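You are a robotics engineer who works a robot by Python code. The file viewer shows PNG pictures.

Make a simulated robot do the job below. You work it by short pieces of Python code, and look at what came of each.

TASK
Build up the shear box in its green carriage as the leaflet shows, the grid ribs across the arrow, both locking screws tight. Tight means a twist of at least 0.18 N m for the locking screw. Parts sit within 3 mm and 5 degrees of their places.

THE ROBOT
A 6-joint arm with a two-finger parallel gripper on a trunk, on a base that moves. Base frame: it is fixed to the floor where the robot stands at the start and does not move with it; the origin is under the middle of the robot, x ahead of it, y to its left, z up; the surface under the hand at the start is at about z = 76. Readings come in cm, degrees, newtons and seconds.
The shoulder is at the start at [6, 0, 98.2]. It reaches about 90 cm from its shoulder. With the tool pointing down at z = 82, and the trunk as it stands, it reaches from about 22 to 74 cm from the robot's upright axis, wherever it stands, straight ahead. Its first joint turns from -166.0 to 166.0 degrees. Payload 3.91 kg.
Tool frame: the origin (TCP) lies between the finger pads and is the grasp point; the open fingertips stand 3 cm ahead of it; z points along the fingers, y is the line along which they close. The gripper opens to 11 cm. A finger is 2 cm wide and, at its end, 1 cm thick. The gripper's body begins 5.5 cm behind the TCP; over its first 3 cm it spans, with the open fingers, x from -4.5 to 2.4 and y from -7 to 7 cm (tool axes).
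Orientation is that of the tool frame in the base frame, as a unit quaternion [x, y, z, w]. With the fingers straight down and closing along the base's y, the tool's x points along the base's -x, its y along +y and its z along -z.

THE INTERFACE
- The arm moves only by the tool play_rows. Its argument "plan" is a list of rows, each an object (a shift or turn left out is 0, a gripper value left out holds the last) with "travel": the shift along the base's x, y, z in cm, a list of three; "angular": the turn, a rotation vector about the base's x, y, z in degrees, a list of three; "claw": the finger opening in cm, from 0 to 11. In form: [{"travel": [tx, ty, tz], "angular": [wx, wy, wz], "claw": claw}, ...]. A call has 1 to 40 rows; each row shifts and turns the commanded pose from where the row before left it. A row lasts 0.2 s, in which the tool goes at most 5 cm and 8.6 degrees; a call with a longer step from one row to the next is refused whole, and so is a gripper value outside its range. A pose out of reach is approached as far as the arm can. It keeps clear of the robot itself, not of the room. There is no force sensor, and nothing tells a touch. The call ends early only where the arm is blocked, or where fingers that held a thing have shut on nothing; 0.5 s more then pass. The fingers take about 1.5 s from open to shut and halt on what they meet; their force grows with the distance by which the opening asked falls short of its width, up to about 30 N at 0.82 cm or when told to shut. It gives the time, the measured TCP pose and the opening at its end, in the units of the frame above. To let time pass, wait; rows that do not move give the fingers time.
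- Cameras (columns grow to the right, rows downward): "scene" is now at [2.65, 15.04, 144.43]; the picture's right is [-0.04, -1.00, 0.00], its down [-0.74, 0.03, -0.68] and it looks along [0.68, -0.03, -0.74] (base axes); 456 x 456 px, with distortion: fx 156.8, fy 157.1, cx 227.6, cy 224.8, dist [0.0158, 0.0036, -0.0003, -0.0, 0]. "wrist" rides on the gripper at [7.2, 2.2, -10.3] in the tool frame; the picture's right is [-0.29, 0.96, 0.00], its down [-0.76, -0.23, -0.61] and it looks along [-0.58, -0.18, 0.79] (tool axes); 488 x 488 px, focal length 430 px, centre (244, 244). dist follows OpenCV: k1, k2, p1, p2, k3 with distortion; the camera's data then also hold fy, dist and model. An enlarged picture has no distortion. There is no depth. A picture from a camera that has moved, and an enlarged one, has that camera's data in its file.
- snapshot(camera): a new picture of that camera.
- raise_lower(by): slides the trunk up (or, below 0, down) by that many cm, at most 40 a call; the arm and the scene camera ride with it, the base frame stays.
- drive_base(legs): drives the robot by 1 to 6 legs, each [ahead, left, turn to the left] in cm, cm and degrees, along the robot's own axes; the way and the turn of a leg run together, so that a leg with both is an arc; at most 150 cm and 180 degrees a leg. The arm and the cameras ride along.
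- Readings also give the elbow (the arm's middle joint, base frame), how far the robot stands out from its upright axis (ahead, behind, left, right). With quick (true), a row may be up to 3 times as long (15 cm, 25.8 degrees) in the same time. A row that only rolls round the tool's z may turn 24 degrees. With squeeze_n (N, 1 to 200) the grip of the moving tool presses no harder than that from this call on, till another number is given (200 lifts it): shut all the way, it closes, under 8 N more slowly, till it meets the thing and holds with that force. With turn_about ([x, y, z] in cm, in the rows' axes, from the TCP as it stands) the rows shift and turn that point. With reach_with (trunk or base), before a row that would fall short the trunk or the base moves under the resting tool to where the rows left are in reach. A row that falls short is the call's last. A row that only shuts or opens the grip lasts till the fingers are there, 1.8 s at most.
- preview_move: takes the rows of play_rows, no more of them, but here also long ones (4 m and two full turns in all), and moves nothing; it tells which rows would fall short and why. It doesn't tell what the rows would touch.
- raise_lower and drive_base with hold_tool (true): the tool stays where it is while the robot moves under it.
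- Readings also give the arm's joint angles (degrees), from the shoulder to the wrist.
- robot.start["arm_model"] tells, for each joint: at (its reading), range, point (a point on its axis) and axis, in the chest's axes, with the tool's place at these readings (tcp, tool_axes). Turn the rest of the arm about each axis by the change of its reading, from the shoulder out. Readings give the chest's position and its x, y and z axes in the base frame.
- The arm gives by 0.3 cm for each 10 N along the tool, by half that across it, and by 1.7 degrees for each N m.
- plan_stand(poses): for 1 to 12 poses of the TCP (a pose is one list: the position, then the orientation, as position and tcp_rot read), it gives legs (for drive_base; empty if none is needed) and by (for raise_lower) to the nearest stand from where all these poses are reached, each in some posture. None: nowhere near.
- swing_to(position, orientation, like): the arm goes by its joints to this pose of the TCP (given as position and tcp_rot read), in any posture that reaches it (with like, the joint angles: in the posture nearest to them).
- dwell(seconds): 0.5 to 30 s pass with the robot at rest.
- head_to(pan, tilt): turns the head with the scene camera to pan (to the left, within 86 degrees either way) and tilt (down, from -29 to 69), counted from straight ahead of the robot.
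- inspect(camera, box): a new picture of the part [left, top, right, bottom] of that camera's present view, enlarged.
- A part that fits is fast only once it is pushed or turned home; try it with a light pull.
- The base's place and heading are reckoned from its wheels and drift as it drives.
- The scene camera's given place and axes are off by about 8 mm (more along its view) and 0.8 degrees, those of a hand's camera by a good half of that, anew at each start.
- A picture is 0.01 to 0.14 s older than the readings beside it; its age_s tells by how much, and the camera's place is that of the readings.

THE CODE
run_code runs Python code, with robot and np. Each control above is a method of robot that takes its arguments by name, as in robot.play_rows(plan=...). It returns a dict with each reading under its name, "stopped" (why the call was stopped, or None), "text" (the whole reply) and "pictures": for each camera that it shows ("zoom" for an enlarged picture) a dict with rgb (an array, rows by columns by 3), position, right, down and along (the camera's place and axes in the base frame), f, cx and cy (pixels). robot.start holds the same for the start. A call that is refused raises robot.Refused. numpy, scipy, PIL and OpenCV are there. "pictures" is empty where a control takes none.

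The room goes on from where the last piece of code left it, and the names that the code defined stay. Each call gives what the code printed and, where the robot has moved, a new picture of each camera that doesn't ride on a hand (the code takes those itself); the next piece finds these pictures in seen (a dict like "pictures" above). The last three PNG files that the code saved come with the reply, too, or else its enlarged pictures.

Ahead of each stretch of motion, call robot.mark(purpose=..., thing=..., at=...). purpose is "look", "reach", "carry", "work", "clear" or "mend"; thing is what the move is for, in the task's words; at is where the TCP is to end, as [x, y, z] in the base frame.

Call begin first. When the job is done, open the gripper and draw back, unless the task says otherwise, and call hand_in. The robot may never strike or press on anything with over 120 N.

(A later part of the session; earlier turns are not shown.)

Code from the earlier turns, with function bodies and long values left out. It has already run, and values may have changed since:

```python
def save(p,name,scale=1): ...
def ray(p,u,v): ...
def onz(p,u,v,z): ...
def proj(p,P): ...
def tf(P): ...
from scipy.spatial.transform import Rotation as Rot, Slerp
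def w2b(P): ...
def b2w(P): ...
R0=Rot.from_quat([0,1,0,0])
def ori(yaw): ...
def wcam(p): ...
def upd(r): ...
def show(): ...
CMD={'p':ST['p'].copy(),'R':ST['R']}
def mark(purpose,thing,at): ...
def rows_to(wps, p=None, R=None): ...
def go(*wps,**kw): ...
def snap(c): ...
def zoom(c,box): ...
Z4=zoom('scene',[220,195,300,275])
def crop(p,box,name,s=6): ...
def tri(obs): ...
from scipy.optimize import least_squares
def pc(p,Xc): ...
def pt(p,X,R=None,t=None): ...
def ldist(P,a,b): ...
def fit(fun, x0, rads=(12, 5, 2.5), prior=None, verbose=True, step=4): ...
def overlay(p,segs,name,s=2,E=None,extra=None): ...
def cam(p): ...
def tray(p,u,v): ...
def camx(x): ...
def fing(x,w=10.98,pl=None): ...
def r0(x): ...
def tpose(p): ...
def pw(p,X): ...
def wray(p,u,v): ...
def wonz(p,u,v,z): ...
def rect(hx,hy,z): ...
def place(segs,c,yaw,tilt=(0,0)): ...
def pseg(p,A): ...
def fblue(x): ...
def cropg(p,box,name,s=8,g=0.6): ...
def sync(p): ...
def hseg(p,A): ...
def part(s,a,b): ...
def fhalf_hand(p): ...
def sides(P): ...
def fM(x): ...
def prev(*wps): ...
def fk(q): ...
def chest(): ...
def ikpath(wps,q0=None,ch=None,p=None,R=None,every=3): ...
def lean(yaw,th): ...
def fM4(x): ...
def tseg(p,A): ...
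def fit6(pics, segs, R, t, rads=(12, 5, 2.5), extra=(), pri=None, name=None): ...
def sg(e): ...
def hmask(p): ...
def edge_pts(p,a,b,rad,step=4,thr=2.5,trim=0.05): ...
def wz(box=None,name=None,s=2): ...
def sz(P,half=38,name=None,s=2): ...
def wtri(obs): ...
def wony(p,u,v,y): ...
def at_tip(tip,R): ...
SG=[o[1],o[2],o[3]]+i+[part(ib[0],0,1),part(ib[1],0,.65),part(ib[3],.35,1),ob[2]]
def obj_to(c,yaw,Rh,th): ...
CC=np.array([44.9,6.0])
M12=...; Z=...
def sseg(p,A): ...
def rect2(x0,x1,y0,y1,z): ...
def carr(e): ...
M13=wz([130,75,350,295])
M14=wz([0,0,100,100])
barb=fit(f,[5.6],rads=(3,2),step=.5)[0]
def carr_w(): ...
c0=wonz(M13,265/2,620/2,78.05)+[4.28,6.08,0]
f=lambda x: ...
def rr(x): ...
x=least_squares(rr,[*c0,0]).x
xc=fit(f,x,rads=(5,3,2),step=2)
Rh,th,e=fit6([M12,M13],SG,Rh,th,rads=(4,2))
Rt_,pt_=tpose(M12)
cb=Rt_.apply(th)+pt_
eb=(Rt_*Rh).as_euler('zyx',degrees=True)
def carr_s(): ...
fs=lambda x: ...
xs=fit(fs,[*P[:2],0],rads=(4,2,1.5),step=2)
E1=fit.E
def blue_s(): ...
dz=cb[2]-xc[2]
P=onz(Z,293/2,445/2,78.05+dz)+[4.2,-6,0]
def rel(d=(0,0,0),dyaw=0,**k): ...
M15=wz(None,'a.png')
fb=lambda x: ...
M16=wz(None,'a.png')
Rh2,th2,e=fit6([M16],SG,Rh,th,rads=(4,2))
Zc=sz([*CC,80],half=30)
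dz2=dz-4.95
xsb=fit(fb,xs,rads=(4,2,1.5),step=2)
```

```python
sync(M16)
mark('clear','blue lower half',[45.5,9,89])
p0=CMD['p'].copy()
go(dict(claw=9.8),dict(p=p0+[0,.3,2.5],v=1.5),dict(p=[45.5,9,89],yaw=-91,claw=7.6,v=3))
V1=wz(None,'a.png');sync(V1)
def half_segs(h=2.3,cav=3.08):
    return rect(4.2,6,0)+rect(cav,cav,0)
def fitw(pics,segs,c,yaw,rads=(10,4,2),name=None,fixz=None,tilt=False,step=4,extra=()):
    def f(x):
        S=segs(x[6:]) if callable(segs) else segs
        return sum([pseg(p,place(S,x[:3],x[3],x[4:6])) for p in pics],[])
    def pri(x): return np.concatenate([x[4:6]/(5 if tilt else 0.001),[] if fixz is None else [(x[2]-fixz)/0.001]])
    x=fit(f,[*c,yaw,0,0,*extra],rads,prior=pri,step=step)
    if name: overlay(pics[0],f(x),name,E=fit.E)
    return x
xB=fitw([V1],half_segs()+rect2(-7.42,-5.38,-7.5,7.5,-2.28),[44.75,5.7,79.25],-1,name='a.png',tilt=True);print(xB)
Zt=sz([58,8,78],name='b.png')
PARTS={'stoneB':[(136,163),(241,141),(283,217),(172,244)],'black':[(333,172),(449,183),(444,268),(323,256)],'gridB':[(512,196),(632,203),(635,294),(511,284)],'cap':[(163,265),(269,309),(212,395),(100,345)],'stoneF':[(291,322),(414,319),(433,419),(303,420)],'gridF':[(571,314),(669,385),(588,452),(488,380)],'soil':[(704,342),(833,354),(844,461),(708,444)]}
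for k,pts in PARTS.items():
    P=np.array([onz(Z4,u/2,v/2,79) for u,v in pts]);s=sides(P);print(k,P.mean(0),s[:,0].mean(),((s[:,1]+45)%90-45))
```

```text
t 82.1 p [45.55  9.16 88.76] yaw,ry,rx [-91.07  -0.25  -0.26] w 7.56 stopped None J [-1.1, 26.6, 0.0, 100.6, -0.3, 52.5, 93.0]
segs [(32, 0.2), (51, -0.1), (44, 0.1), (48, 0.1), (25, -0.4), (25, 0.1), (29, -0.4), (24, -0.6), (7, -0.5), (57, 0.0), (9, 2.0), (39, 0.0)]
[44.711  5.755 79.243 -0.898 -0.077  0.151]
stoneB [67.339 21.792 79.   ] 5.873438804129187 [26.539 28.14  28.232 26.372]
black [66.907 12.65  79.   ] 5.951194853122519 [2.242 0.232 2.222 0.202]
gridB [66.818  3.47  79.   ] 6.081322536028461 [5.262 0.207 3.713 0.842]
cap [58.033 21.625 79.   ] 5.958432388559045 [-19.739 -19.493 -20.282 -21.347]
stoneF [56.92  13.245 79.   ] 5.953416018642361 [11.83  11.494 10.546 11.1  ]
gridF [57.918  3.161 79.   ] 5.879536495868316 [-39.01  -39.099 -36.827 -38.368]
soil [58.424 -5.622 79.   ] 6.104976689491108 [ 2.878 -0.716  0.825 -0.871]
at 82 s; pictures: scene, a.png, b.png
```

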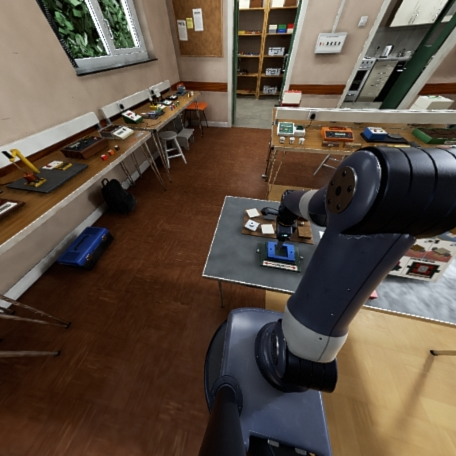

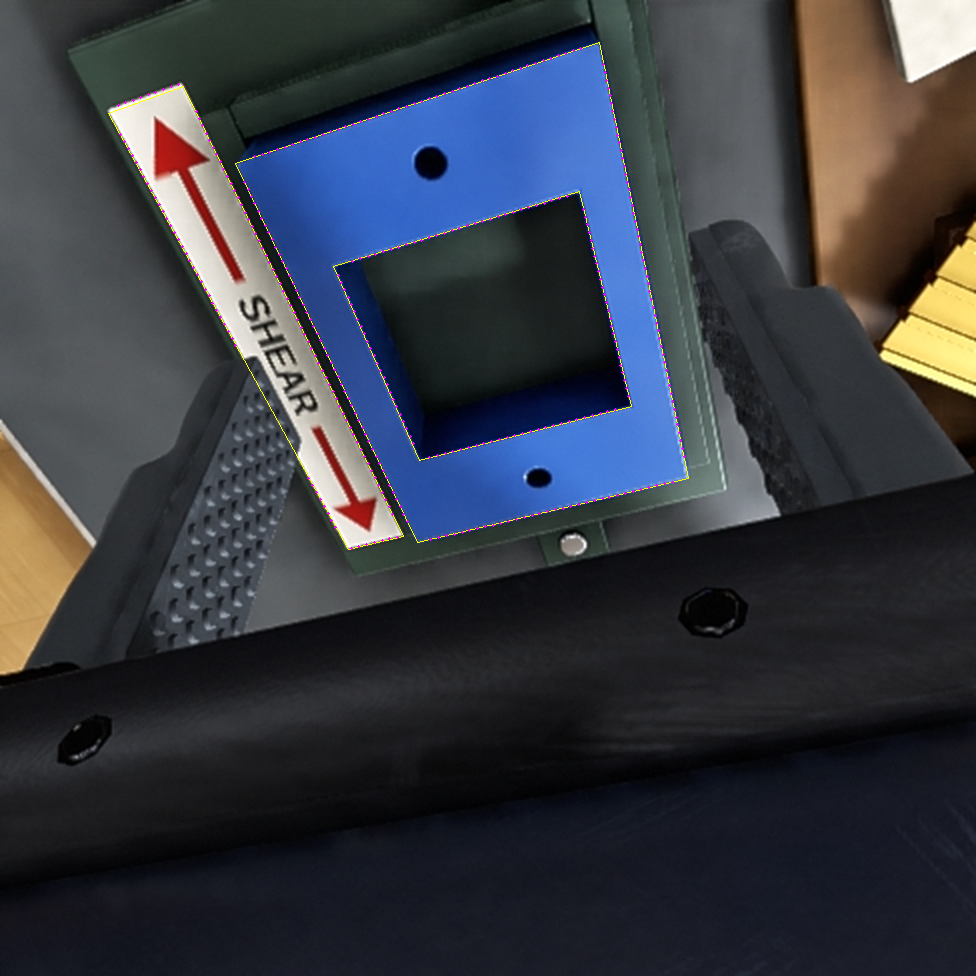

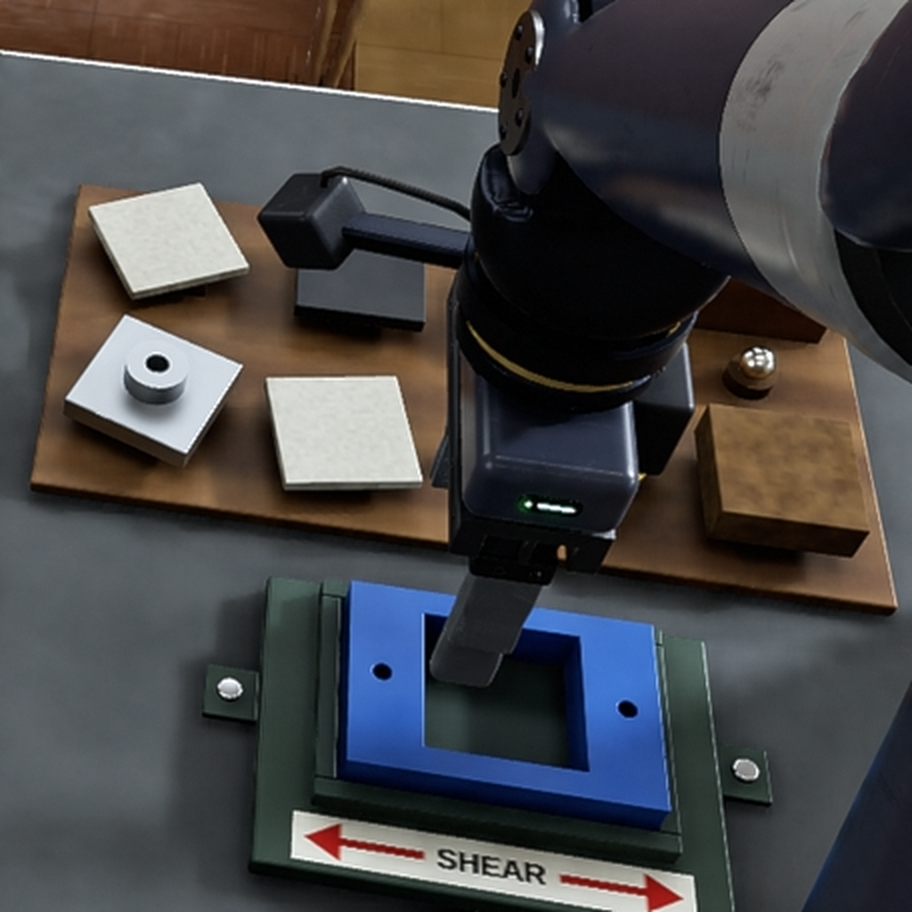

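```python
def z4map(P): return Rot.from_euler('z',-1.1,degrees=True).apply(np.array(P)-[44.324,6.842,78.05])+[44.70,5.72,77.87]
def est(k,z):
    P=z4map(np.array([onz(Z4,u/2,v/2,z+.18) for u,v in PARTS[k]]));s=sides(P);return P.mean(0),float(((s[:,1]+45)%90-45).mean())
c,yw=est('black',79);print(c,yw)
mark('reach','black base plate',c+[0,0,2.6])
go(dict(p=c+[-4,.6,9],yaw=yw-90))
K1=wz(None,'a.png')
go(dict(p=c+[0,0,5.5],yaw=yw-90,v=2.5))
K2=wz(None,'b.png')
```

```text
[67.213 11.108 79.   ] 0.12417793000333077
t 83.6 p [63.07 11.45 87.92] yaw,ry,rx [-90.15  -0.2   -0.36] w 7.56 stopped None J [-3.1, 50.4, 0.0, 61.3, -0.3, 68.0, 94.0]
t 84.7 p [67.19 11.08 84.44] yaw,ry,rx [-90.15  -0.2   -0.36] w 7.56 stopped None J [-2.5, 59.3, 0.0, 50.8, -0.3, 69.6, 93.3]
at 85 s; pictures: scene, a.png, b.png
```

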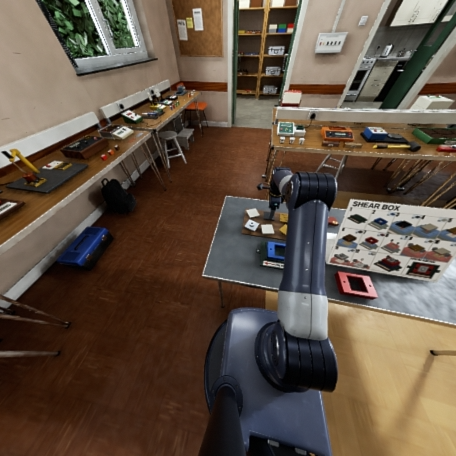

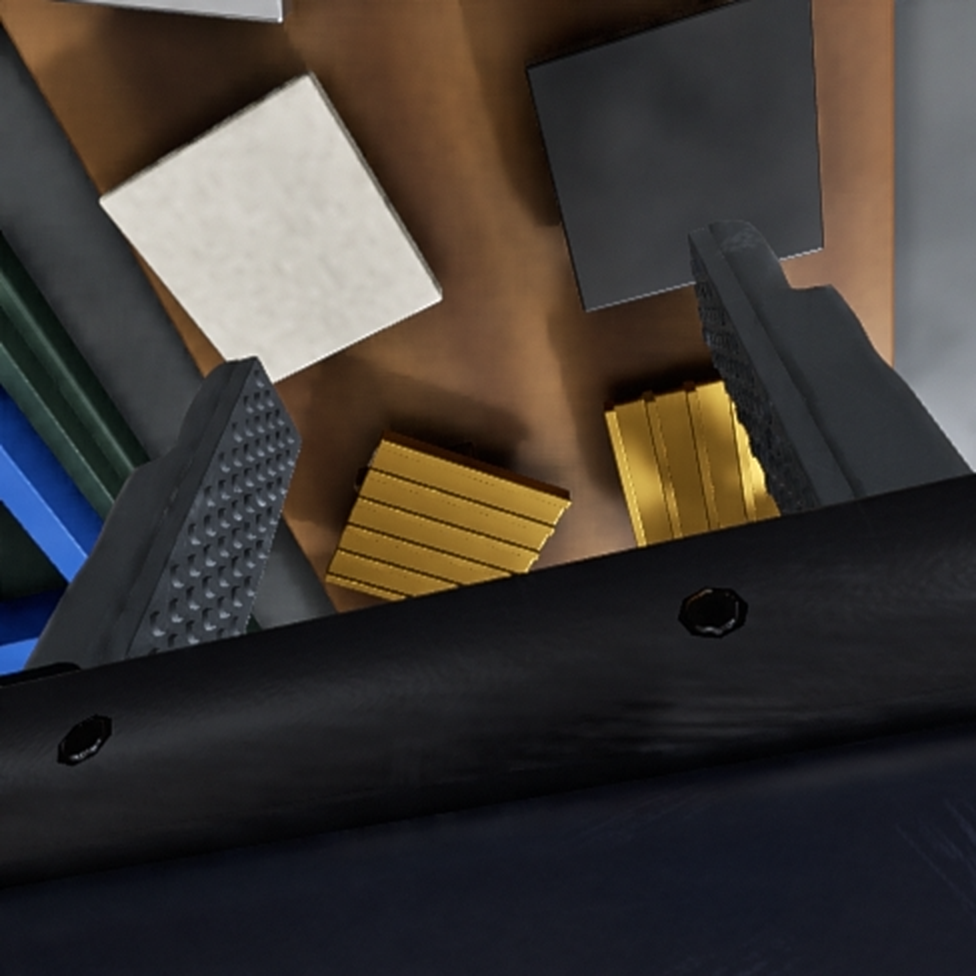

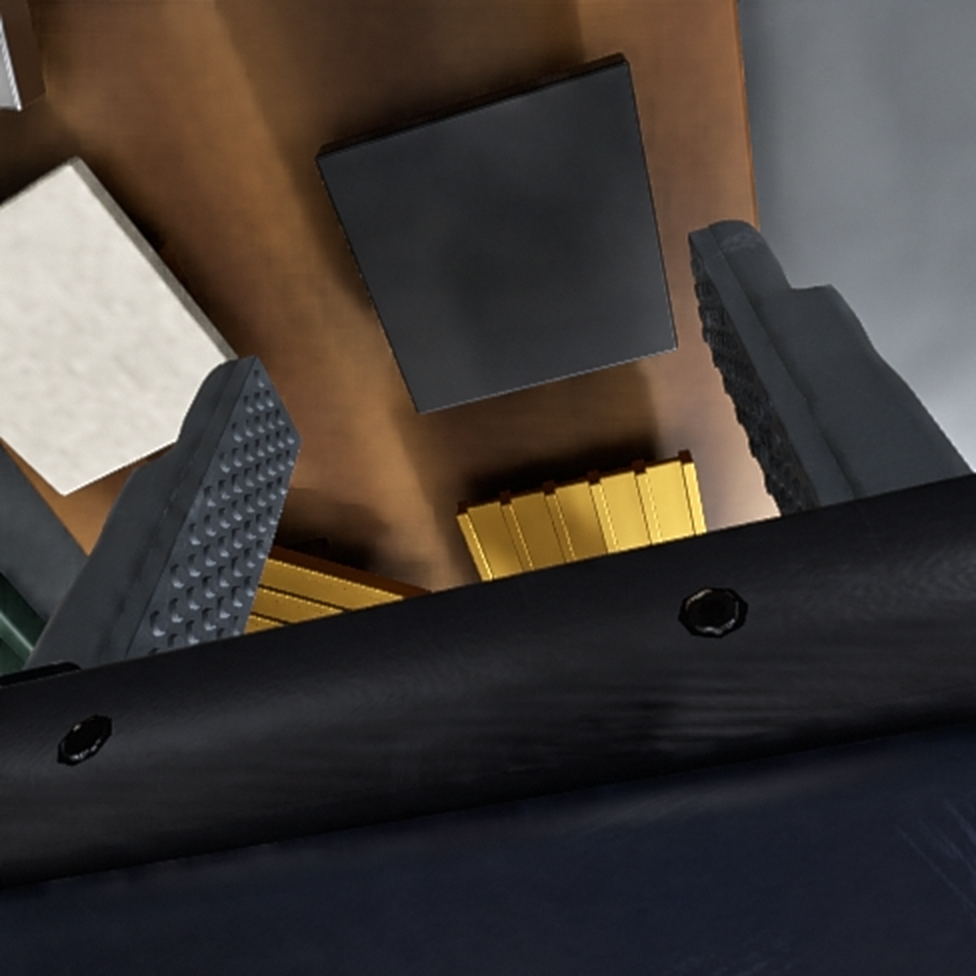

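```python
K3=wz([145,15,350,220])
x=fitw([K3,K1],lambda e:rect(e[0]/2,e[0]/2,0),wonz(K2,510/2,250/2,78.8),0,extra=[6.0],rads=(8,4,2));print(x)
xK=fitw([K3],lambda e:rect(3,3,0)+[rect(3,3,-e[0])[2]],x[:3],x[3],extra=[.6],rads=(5,3,2),name='a.png');print(xK)
x=fitw([K1,K2],lambda e:rect(e[0]/2,e[0]/2,0),wonz(K1,278/2,243/2,78.7),10,extra=[6.0],rads=(8,4,2));print(x)
K4=wz([222,205,358,341]);cropg(K4,(0,0,488,488),'b.png',2,.6)
cropg(K3,(0,0,488,488),'c.png',2,.5)
```

```text
segs [(76, 0.0), (3, -1.0), (64, 0.1), (78, -0.0), (12, -0.2), (1, 1.0), (15, 0.8), (30, 0.1)]
[67.953 11.383 78.745 -0.819  0.    -0.     6.03 ]
segs [(75, 0.0), (3, -0.6), (66, -0.1), (78, 0.0), (51, -0.1)]
[67.956 11.405 78.808 -0.824  0.    -0.     0.313]
segs [(22, -0.5), (30, 0.2), (29, -0.5), (24, 0.4), (2, -0.8), (29, -0.0), (10, -0.0), (1, 0.2)]
[57.931 11.726 77.78  10.427  0.     0.     6.187]
at 85 s; pictures: a.png, b.png, c.png
```

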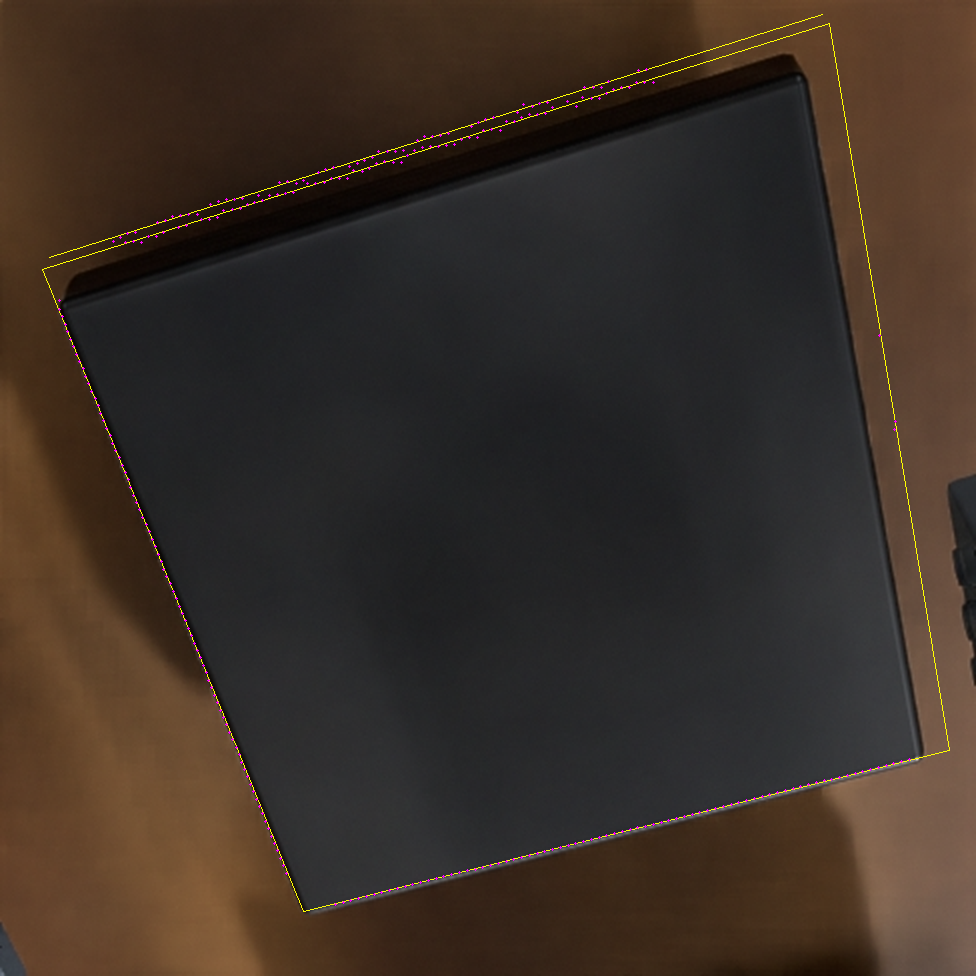

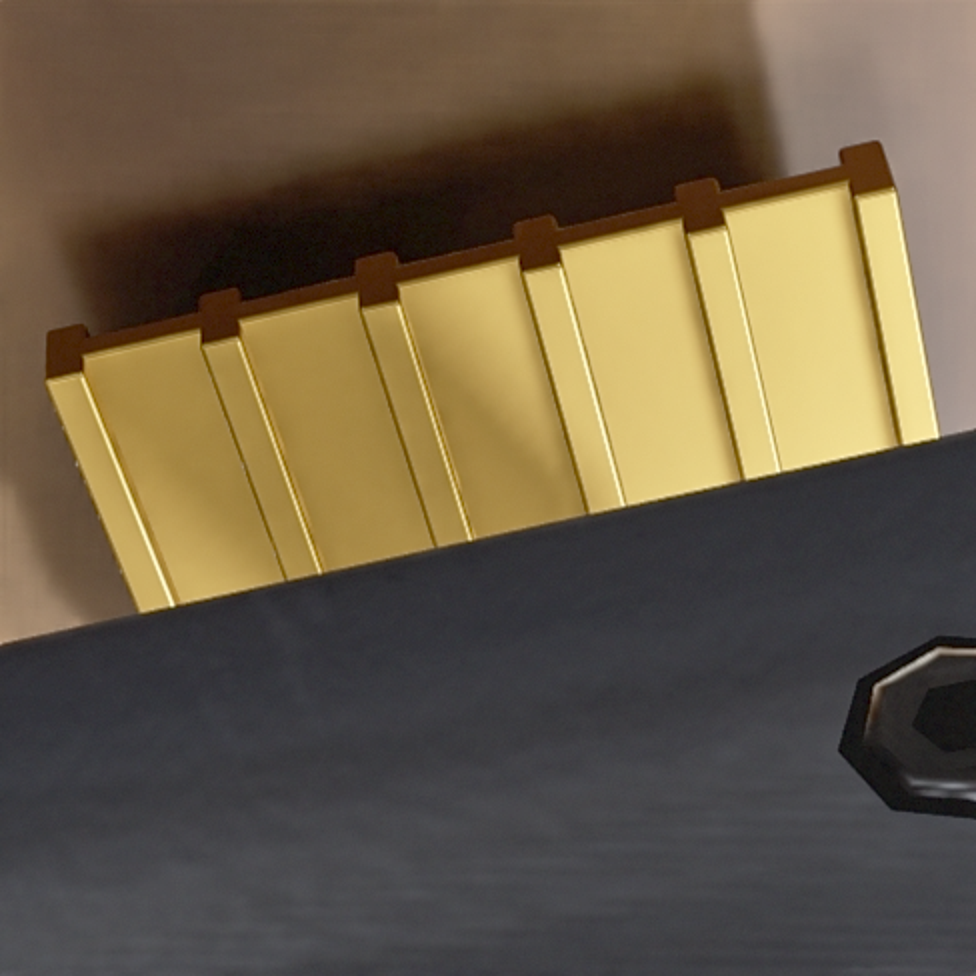

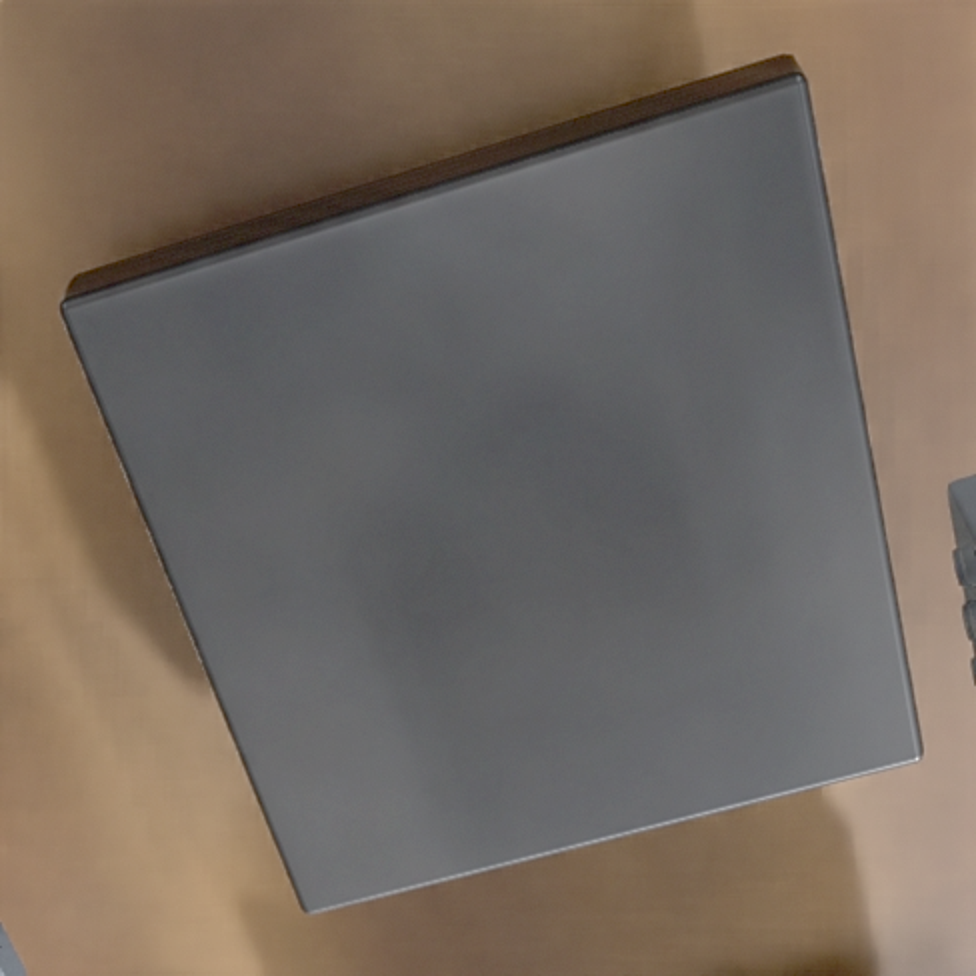

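```python
def sq_init(p,pts,size=6.0):
    z=78.3
    for _ in range(3):
        P=np.array([wonz(p,u/2,v/2,z) for u,v in pts]);s=sides(P);cz=wray(p,0,0)[0][2];z=cz-(cz-z)*size/s[:,0].mean()
    P=np.array([wonz(p,u/2,v/2,z) for u,v in pts]);s=sides(P)
    a=np.degrees(np.angle(np.exp(4j*np.radians(s[:,1])).mean()))/4
    return P.mean(0),a,s[:,0]
c,a,s=sq_init(K3,[(60,303),(806,75),(924,760),(304,914)]);print(c,a,s)
x=fitw([K3,K1],lambda e:rect(e[0]/2,e[0]/2,0),c,a,extra=[6.0],rads=(4,2));print(x)
xK=fitw([K3],lambda e:rect(3,3,0)+[rect(3,3,-e[0])[2]],c,a,extra=[.6],rads=(4,2),name='a.png');print(xK)
def vdrop(p,top,bot,z):
    P=wonz(p,top[0]/2,top[1]/2,z);r=least_squares(lambda h:pw(p,P-[0,0,h[0]])-np.array(bot)/2,[.5]);return r.x[0]
print(vdrop(K3,(60,303),(73,275),c[2]),vdrop(K3,(806,75),(793,52),c[2]))
for z in (78,78.2,78.4):
    A,B=wonz(K4,46/2,379/2,z),wonz(K4,896/2,186/2,z);print(z,A,B,np.linalg.norm(A-B),vdrop(K4,(896,186),(881,139),z),vdrop(K4,(46,379),(47,330),z),vdrop(K4,(855,196),(850,181),z))
c2,a2,s=sq_init(K1,[(100,202),(307,76),(440,296),(258,391)]);print(c2,a2,s)
x=fitw([K1,K2],lambda e:rect(e[0]/2,e[0]/2,0),c2,a2,extra=[6.0],rads=(3,2),name='b.png');print(x)
```

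```text
[67.787 10.977 78.143] -0.9984718848369804 [5.992 5.992 6.013 6.002]
segs [(72, -0.1), (79, 0.1), (89, -0.0), (75, 0.2), (12, 0.9), (28, -0.2), (24, -1.2), (29, -0.4)]
[67.832 11.175 78.639 -0.84   0.     0.     5.847]
segs [(72, -0.1), (79, 0.1), (89, -0.1), (75, 0.1), (86, -0.0)]
[67.792 10.998 78.217 -0.852  0.     0.     0.775]
0.7278784902804911 0.7843198621173257
78 [64.591  4.754 78.   ] [70.613  4.665 78.   ] 6.022717707932898 0.5472233504245166 0.5525066839267277 0.1735203493811079
78.2 [64.648  4.911 78.2  ] [70.598  4.823 78.2  ] 5.951082453794669 0.5407145803525564 0.5459350720164216 0.17145646778226217
78.4 [64.705  5.068 78.4  ] [70.584  4.981 78.4  ] 5.879447199656469 0.5342058103698931 0.539363461644754 0.16939258728128193
[57.86  11.672 77.66 ] 11.261212956534262 [6.045 5.952 5.922 6.081]
segs [(21, 0.4), (30, -0.2), (28, 0.3), (24, -0.3), (2, 0.0), (29, -0.0), (10, 1.2), (4, 0.1)]
[57.704 11.585 77.364 10.627 -0.    -0.     6.235]
at 85 s; pictures: a.png, b.png
```

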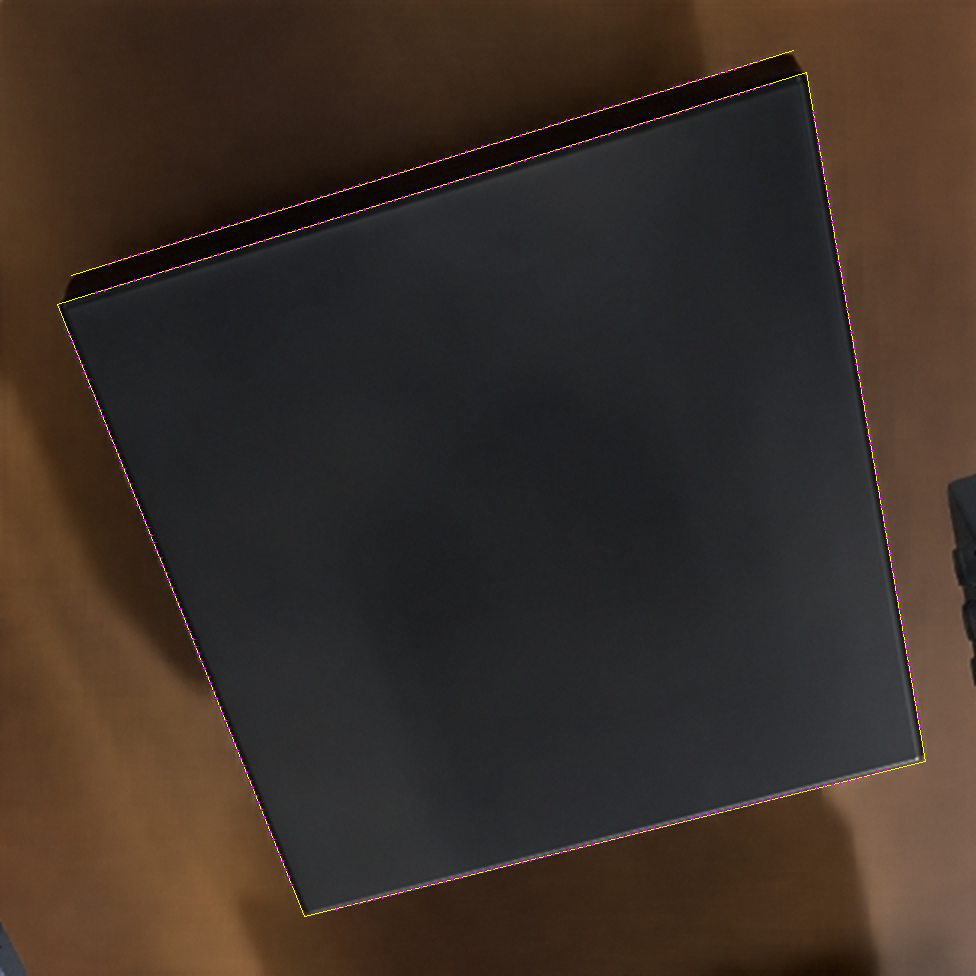

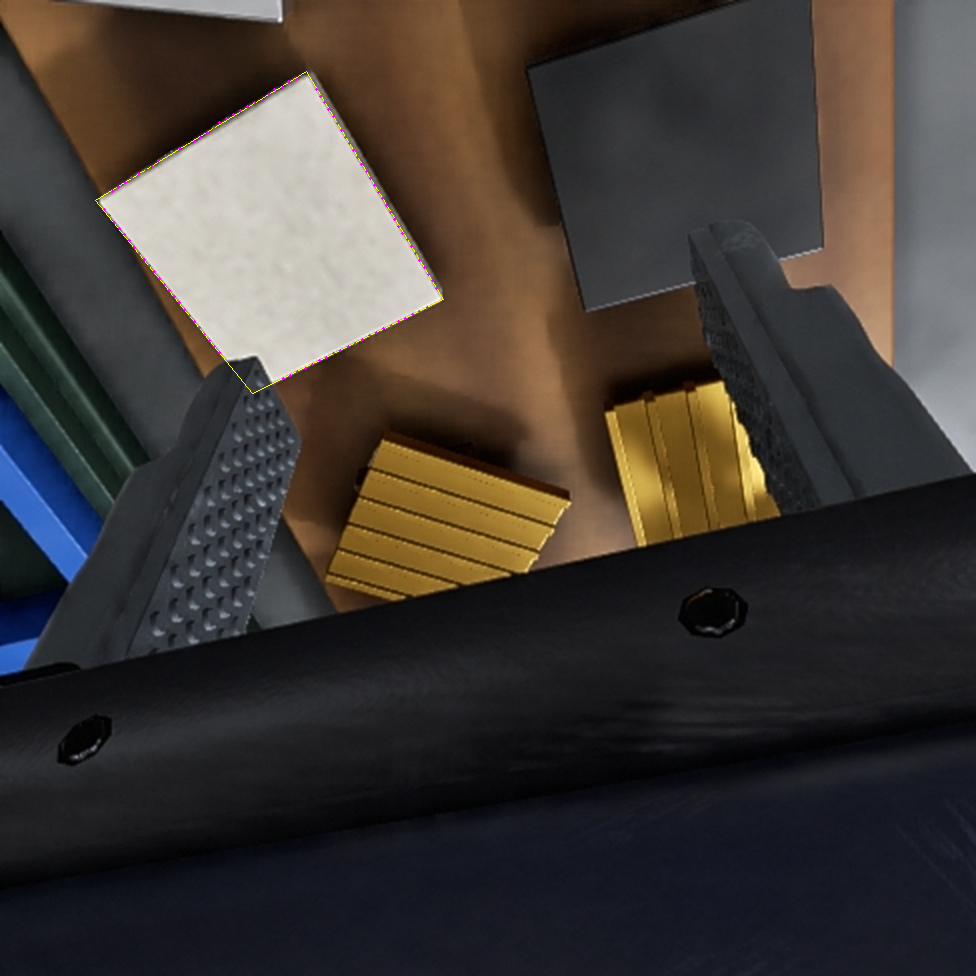

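```python
def boxfor(p,X,pad=12,tool=False):
    U=(pt if tool else pw)(p,X);lo=U.min(0)-pad;hi=U.max(0)+pad;s=min(488,max((hi-lo).max(),82));c=np.clip((lo+hi)/2,s/2,488-s/2);lo=np.round(c-s/2);return [lo[0],lo[1],lo[0]+int(s),lo[1]+int(s)]
def plate_segs(h,hw=3.0): return rect(hw,hw,0)+[rect(hw,hw,-h)[2]]
def look_plate(x,h,name='a.png',rads=(10,5,2.5),segs=None,tilt=False):
    p=wz();S=segs or plate_segs(h)
    x=fitw([p],S,x[:3],x[3],rads=rads[:2])
    q=wz(boxfor(p,place(S,x[:3],x[3]).reshape(-1,3)))
    x=fitw([q],S,x[:3],x[3],rads=rads[1:],name=name,tilt=tilt)
    R,t=tpose(q);Rh=R.inv()*Rot.from_euler('zyx',x[3:6],degrees=True);th=R.inv().apply(x[:3]-t)
    print('world',x,'in tool',th,'depth',round(3-th[2],3),'rel',(R0*Rh).as_euler('zyx',degrees=True))
    return q,x,Rh,th
sync(K3)
mark('reach','black base plate',xK[:3]+[0,0,2.5])
go(dict(p=xK[:3]+[0,0,3.6],yaw=xK[3]-90,v=1.4),dict(p=xK[:3]+[0,0,2.5],v=.4))
K5,xK2,Rh,th=look_plate(xK,.78)
```

```text
t 86.8 p [67.98 11.02 80.92] yaw,ry,rx [-90.66  -0.05   0.1 ] w 7.56 stopped None J [-2.3, 63.4, 0.0, 49.2, 0.1, 67.3, 93.4]
segs [(35, 0.1), (38, 0.0), (44, -0.0), (36, 0.0), (42, 0.1)]
segs [(70, -0.0), (75, 0.1), (89, 0.3), (71, 0.0), (85, -0.3)]
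world [67.88  10.994 78.257 -0.795  0.    -0.   ] in tool [-0.013 -0.043  2.667] depth 0.333 rel [89.862 -0.095 -0.034]
at 87 s; pictures: scene, a.png
```

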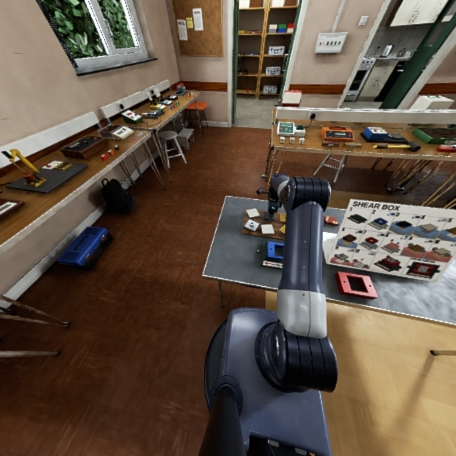

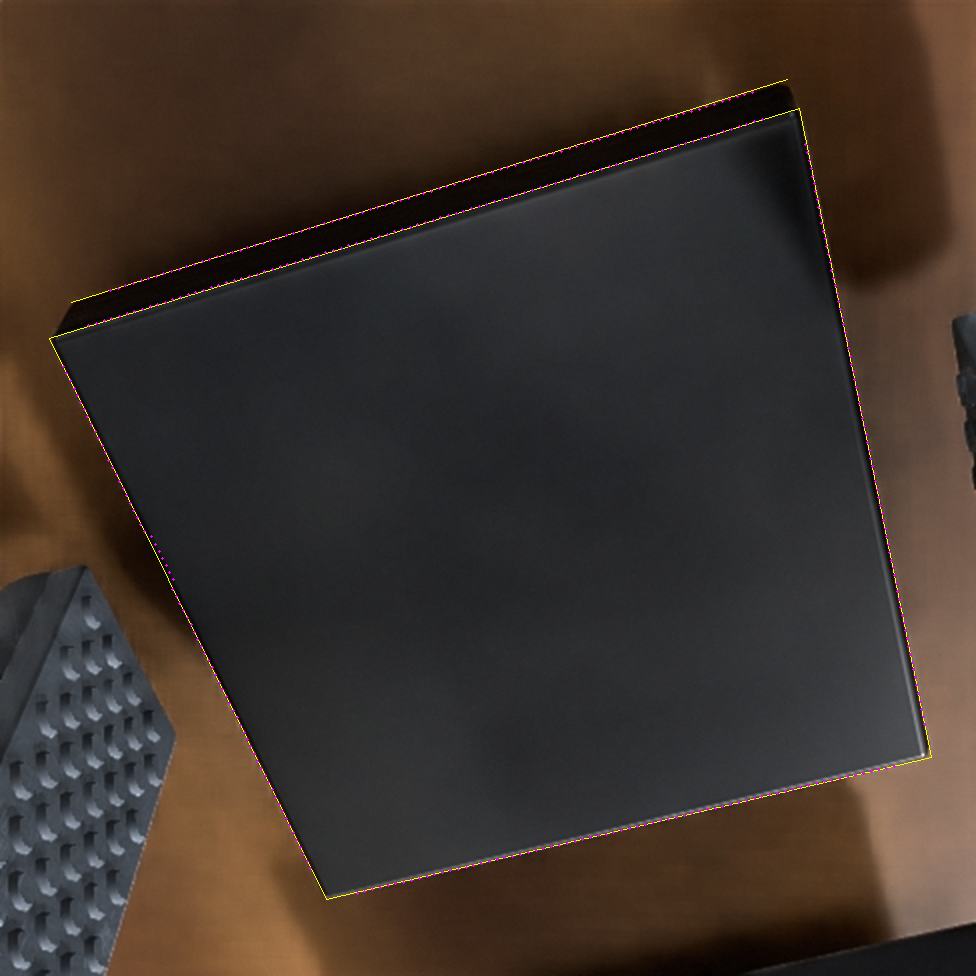

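```python
sync(K5)
go(rel([-.03,0,-.2]),dict(claw=0))
K6,xK2,Rh,th=look_plate(xK2,.78,name=None);K7=wz(None,'a.png')
```

```text
t 88.0 p [68.01 10.85 80.74] yaw,ry,rx [-90.55   0.26   0.  ] w 5.89 stopped None J [-2.3, 63.5, 0.0, 49.2, 0.0, 67.4, 93.5]
segs [(36, 0.2), (12, -0.3), (45, 0.0), (18, -0.3), (43, 0.0)]
segs [(70, 0.1), (33, -0.1), (89, 0.4), (39, -0.1), (85, -0.4)]
world [67.908 10.878 78.201 -0.675  0.    -0.   ] in tool [-0.021 -0.04   2.528] depth 0.472 rel [89.913  0.003  0.21 ]
at 88 s; pictures: scene, a.png
```

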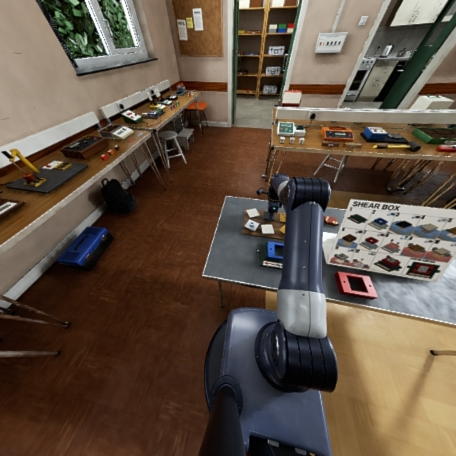

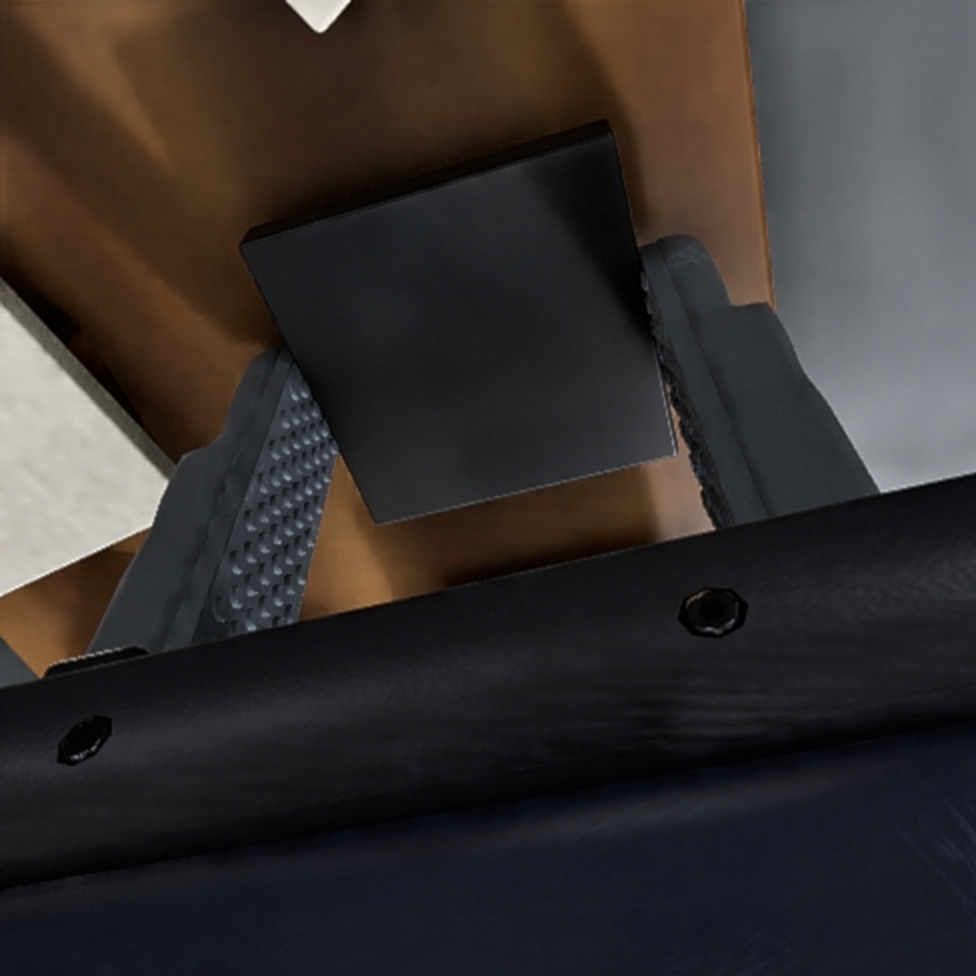

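```python
def corners(hx,hy,h): return np.array([[a*hx,b*hy,z] for a in(-1,1) for b in(-1,1) for z in(0,-h)],float)
LABEL=lambda dz:rect2(-7.42,-5.38,-7.5,7.5,-dz)
def carry_to(tgt,lift=3.0,over=1.2,v=3.6):
    p0=CMD['p'].copy();R0_=CMD['R'];p1=tgt['p'];R1=tgt['R'];d=p1-p0;d[2]=0;L=np.linalg.norm(d);u=d/L
    zc=max(p0[2]+lift,p1[2]+over+.6);sl=Slerp([0,1],Rot.concatenate([R0_,R1]))
    A=p0+[0,0,min(1.2,lift/2)];B=p0+u*1.5;B[2]=max(p0[2]+lift,zc-1);Cc=p1-u*2.2;Cc[2]=zc;D=p1-u*.4+[0,0,over]
    return go(dict(p=A,v=.7),dict(p=B,v=2.2),dict(p=Cc,R=sl(.95),v=v),dict(p=D,R=R1,v=2.2),dict(p=p1,v=.7))
def align(Rh,th,segs,occ,xT,tsegs,name='a.png'):
    p=wz();Rh,th,_=fit6([p],segs,Rh,th,rads=(4,2),pri=lambda x:x[3:6]/.05)
    p2=wz([40,0,400,360]);Rh,th,_=fit6([p,p2],segs,Rh,th,rads=(2.5,2),pri=lambda x:x[3:6]/.05);E=fit.E[len(segs):]
    for q in(p,p2): q['occ']=[Rh.apply(o)+th for o in occ];q.pop('mask')
    x=fitw([p,p2],tsegs,xT[:3],xT[3],rads=(8,4,2))
    R,t=tpose(p);c=R.apply(th)+t;e=(R*Rh).as_euler('zyx',degrees=True)
    overlay(p2,pseg(p2,place(tsegs,x[:3],x[3])),name,E=fit.E[len(tsegs):],extra=tseg(p2,Rh.apply(np.array(segs).reshape(-1,3))+th))
    print('target',x[:4],'held',c,e,'in tool',th);need=np.array([x[0]-c[0],x[1]-c[1],x[2]-c[2],(x[3]-e[0]+45)%90-45]);print('need',need,'tips above target',round(t[2]-3-x[2],3))
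    sync(p);return need,Rh,th,x
tg=obj_to(xB[:3]+[0,0,.8+.45],xB[3],Rh,th)
mark('carry','black base plate',tg['p']-[0,0,.7])
sync(K6);carry_to(tg)
BL=half_segs()+LABEL(2.28)
need,Rh,th,x=align(Rh,th,plate_segs(.78),[corners(3,3,.8)],xB,BL)
Zc=sz([*CC,80],half=24);cropg(Zc,(0,0,456,456),'b.png',2,.7)
```

```text
t 91.0 p [44.61  5.86 83.23] yaw,ry,rx [-90.55   0.26   0.  ] w 5.89 stopped None J [3.8, 32.8, 0.0, 104.5, 0.0, 42.9, 87.4]
segs [(35, -0.1), (12, 2.0), (45, 0.1), (18, 0.1), (43, -0.1)]
segs [(35, -0.1), (8, 1.9), (44, 0.1), (18, -0.0), (43, -0.1), (48, 0.1), (22, -0.0), (60, 0.2), (24, -0.0), (58, -0.2)]
segs [(5, 0.1), (31, 0.1), (13, -0.1), (47, 0.2), 0, (15, 0.9), (42, -0.0), 0, (7, -1.4), (53, -1.8), 0, (45, -0.1), (51, -0.2), (43, 0.0), (19, -0.2), (65, 0.1), 0, (20, 1.2), (58, 0.0), 0, (8, -2.0), (8, 0.1), 0, (35, -0.2)]
target [44.692  5.75  79.291 -0.704] held [44.437  5.827 80.546] [-0.734 -0.02   0.005] in tool [-0.045 -0.073  2.62 ]
need [ 0.256 -0.078 -1.254  0.03 ] tips above target 0.874
at 91 s; pictures: scene, a.png, b.png
```

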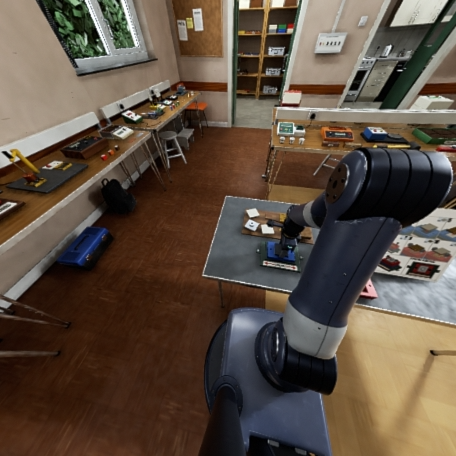

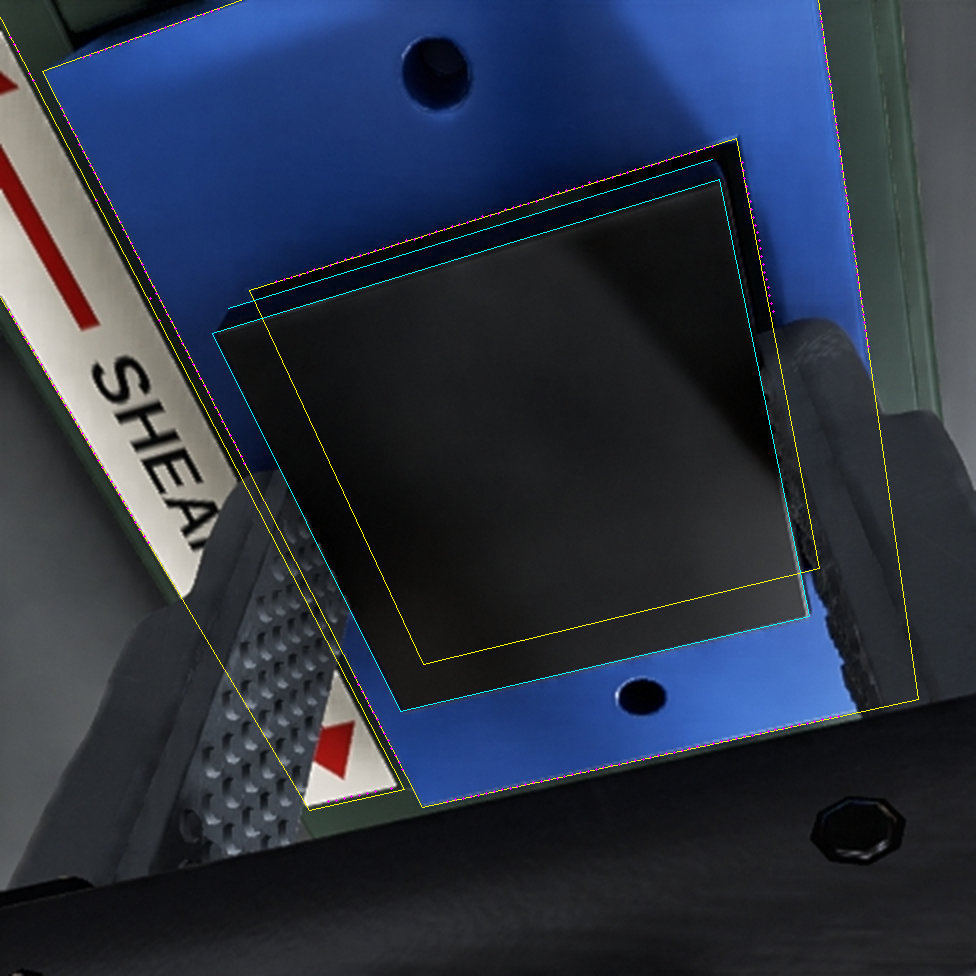

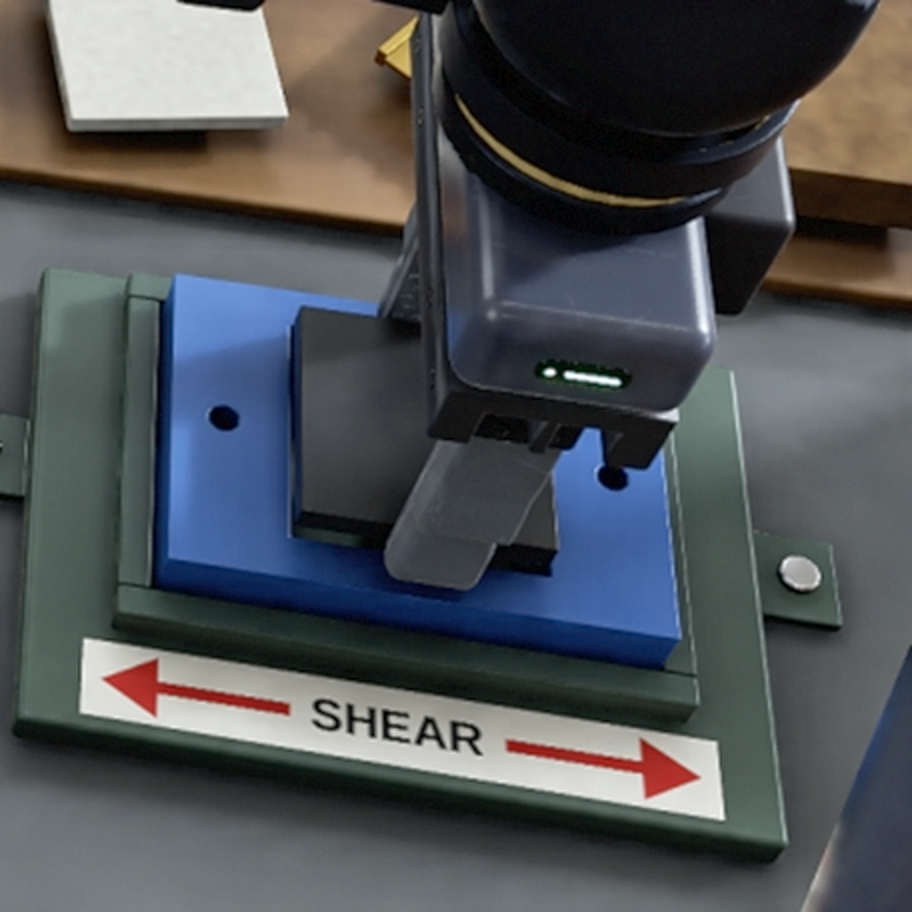

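```python
Rh=tpose(K6)[0].inv()*Rot.from_euler('z',xK2[3],degrees=True);th=np.array([-0.021,-0.04,2.528])
def align2(Rh,th,segs,occ,xT,tsegs,name='a.png',rads=(8,4,2)):
    p=wz();p2=wz([40,0,400,360])
    S=tseg(p2,Rh.apply(np.array(segs).reshape(-1,3))+th)
    print('held check',[round(float(np.median(ldist(P,a,b))),1) if len(P:=edge_pts(q,a,b,4)) else None for q,a,b in S])
    for q in(p,p2): q['occ']=[Rh.apply(o)+th for o in occ];q.pop('mask',None)
    x=fitw([p,p2],tsegs,xT[:3],xT[3],rads=rads)
    R,t=tpose(p);c=R.apply(th)+t;e=(R*Rh).as_euler('zyx',degrees=True)
    overlay(p2,pseg(p2,place(tsegs,x[:3],x[3])),name,E=fit.E[len(tsegs):],extra=S)
    need=np.array([x[0]-c[0],x[1]-c[1],x[2]-c[2],(x[3]-e[0]+45)%90-45]);tip=t[2]-3-x[2]
    print('target',x[:4],'held',c,e,'NEED',need,'tips above target',round(tip,3))
    sync(p);return need,tip,x
BL=half_segs()+[LABEL(2.28)[3]]
go(rel([.19,-.09,-.33],v=.25))
need,tip,x=align2(Rh,th,plate_segs(.78),[corners(3,3,.8)],xB,BL)
```

```text
t 91.9 p [44.87  5.72 82.85] yaw,ry,rx [-90.55   0.26   0.  ] w 5.89 stopped None J [3.9, 33.6, 0.0, 104.0, 0.0, 42.6, 87.3]
held check [-1.2, 0.1, 0.4, -0.1, -0.1]
segs [0, (28, 0.0), (13, 0.2), (45, 0.2), 0, 0, (40, 0.7), 0, (39, -0.2), 0, (38, -0.0), (17, 0.4), (63, 0.0), 0, 0, (58, -0.6), 0, (28, -0.4)]
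target [44.767  5.766 79.308 -0.756] held [44.826  5.68  80.263] [-0.704  0.016 -0.013] NEED [-0.059  0.086 -0.955 -0.052] tips above target 0.482
at 92 s; pictures: scene, a.png
```

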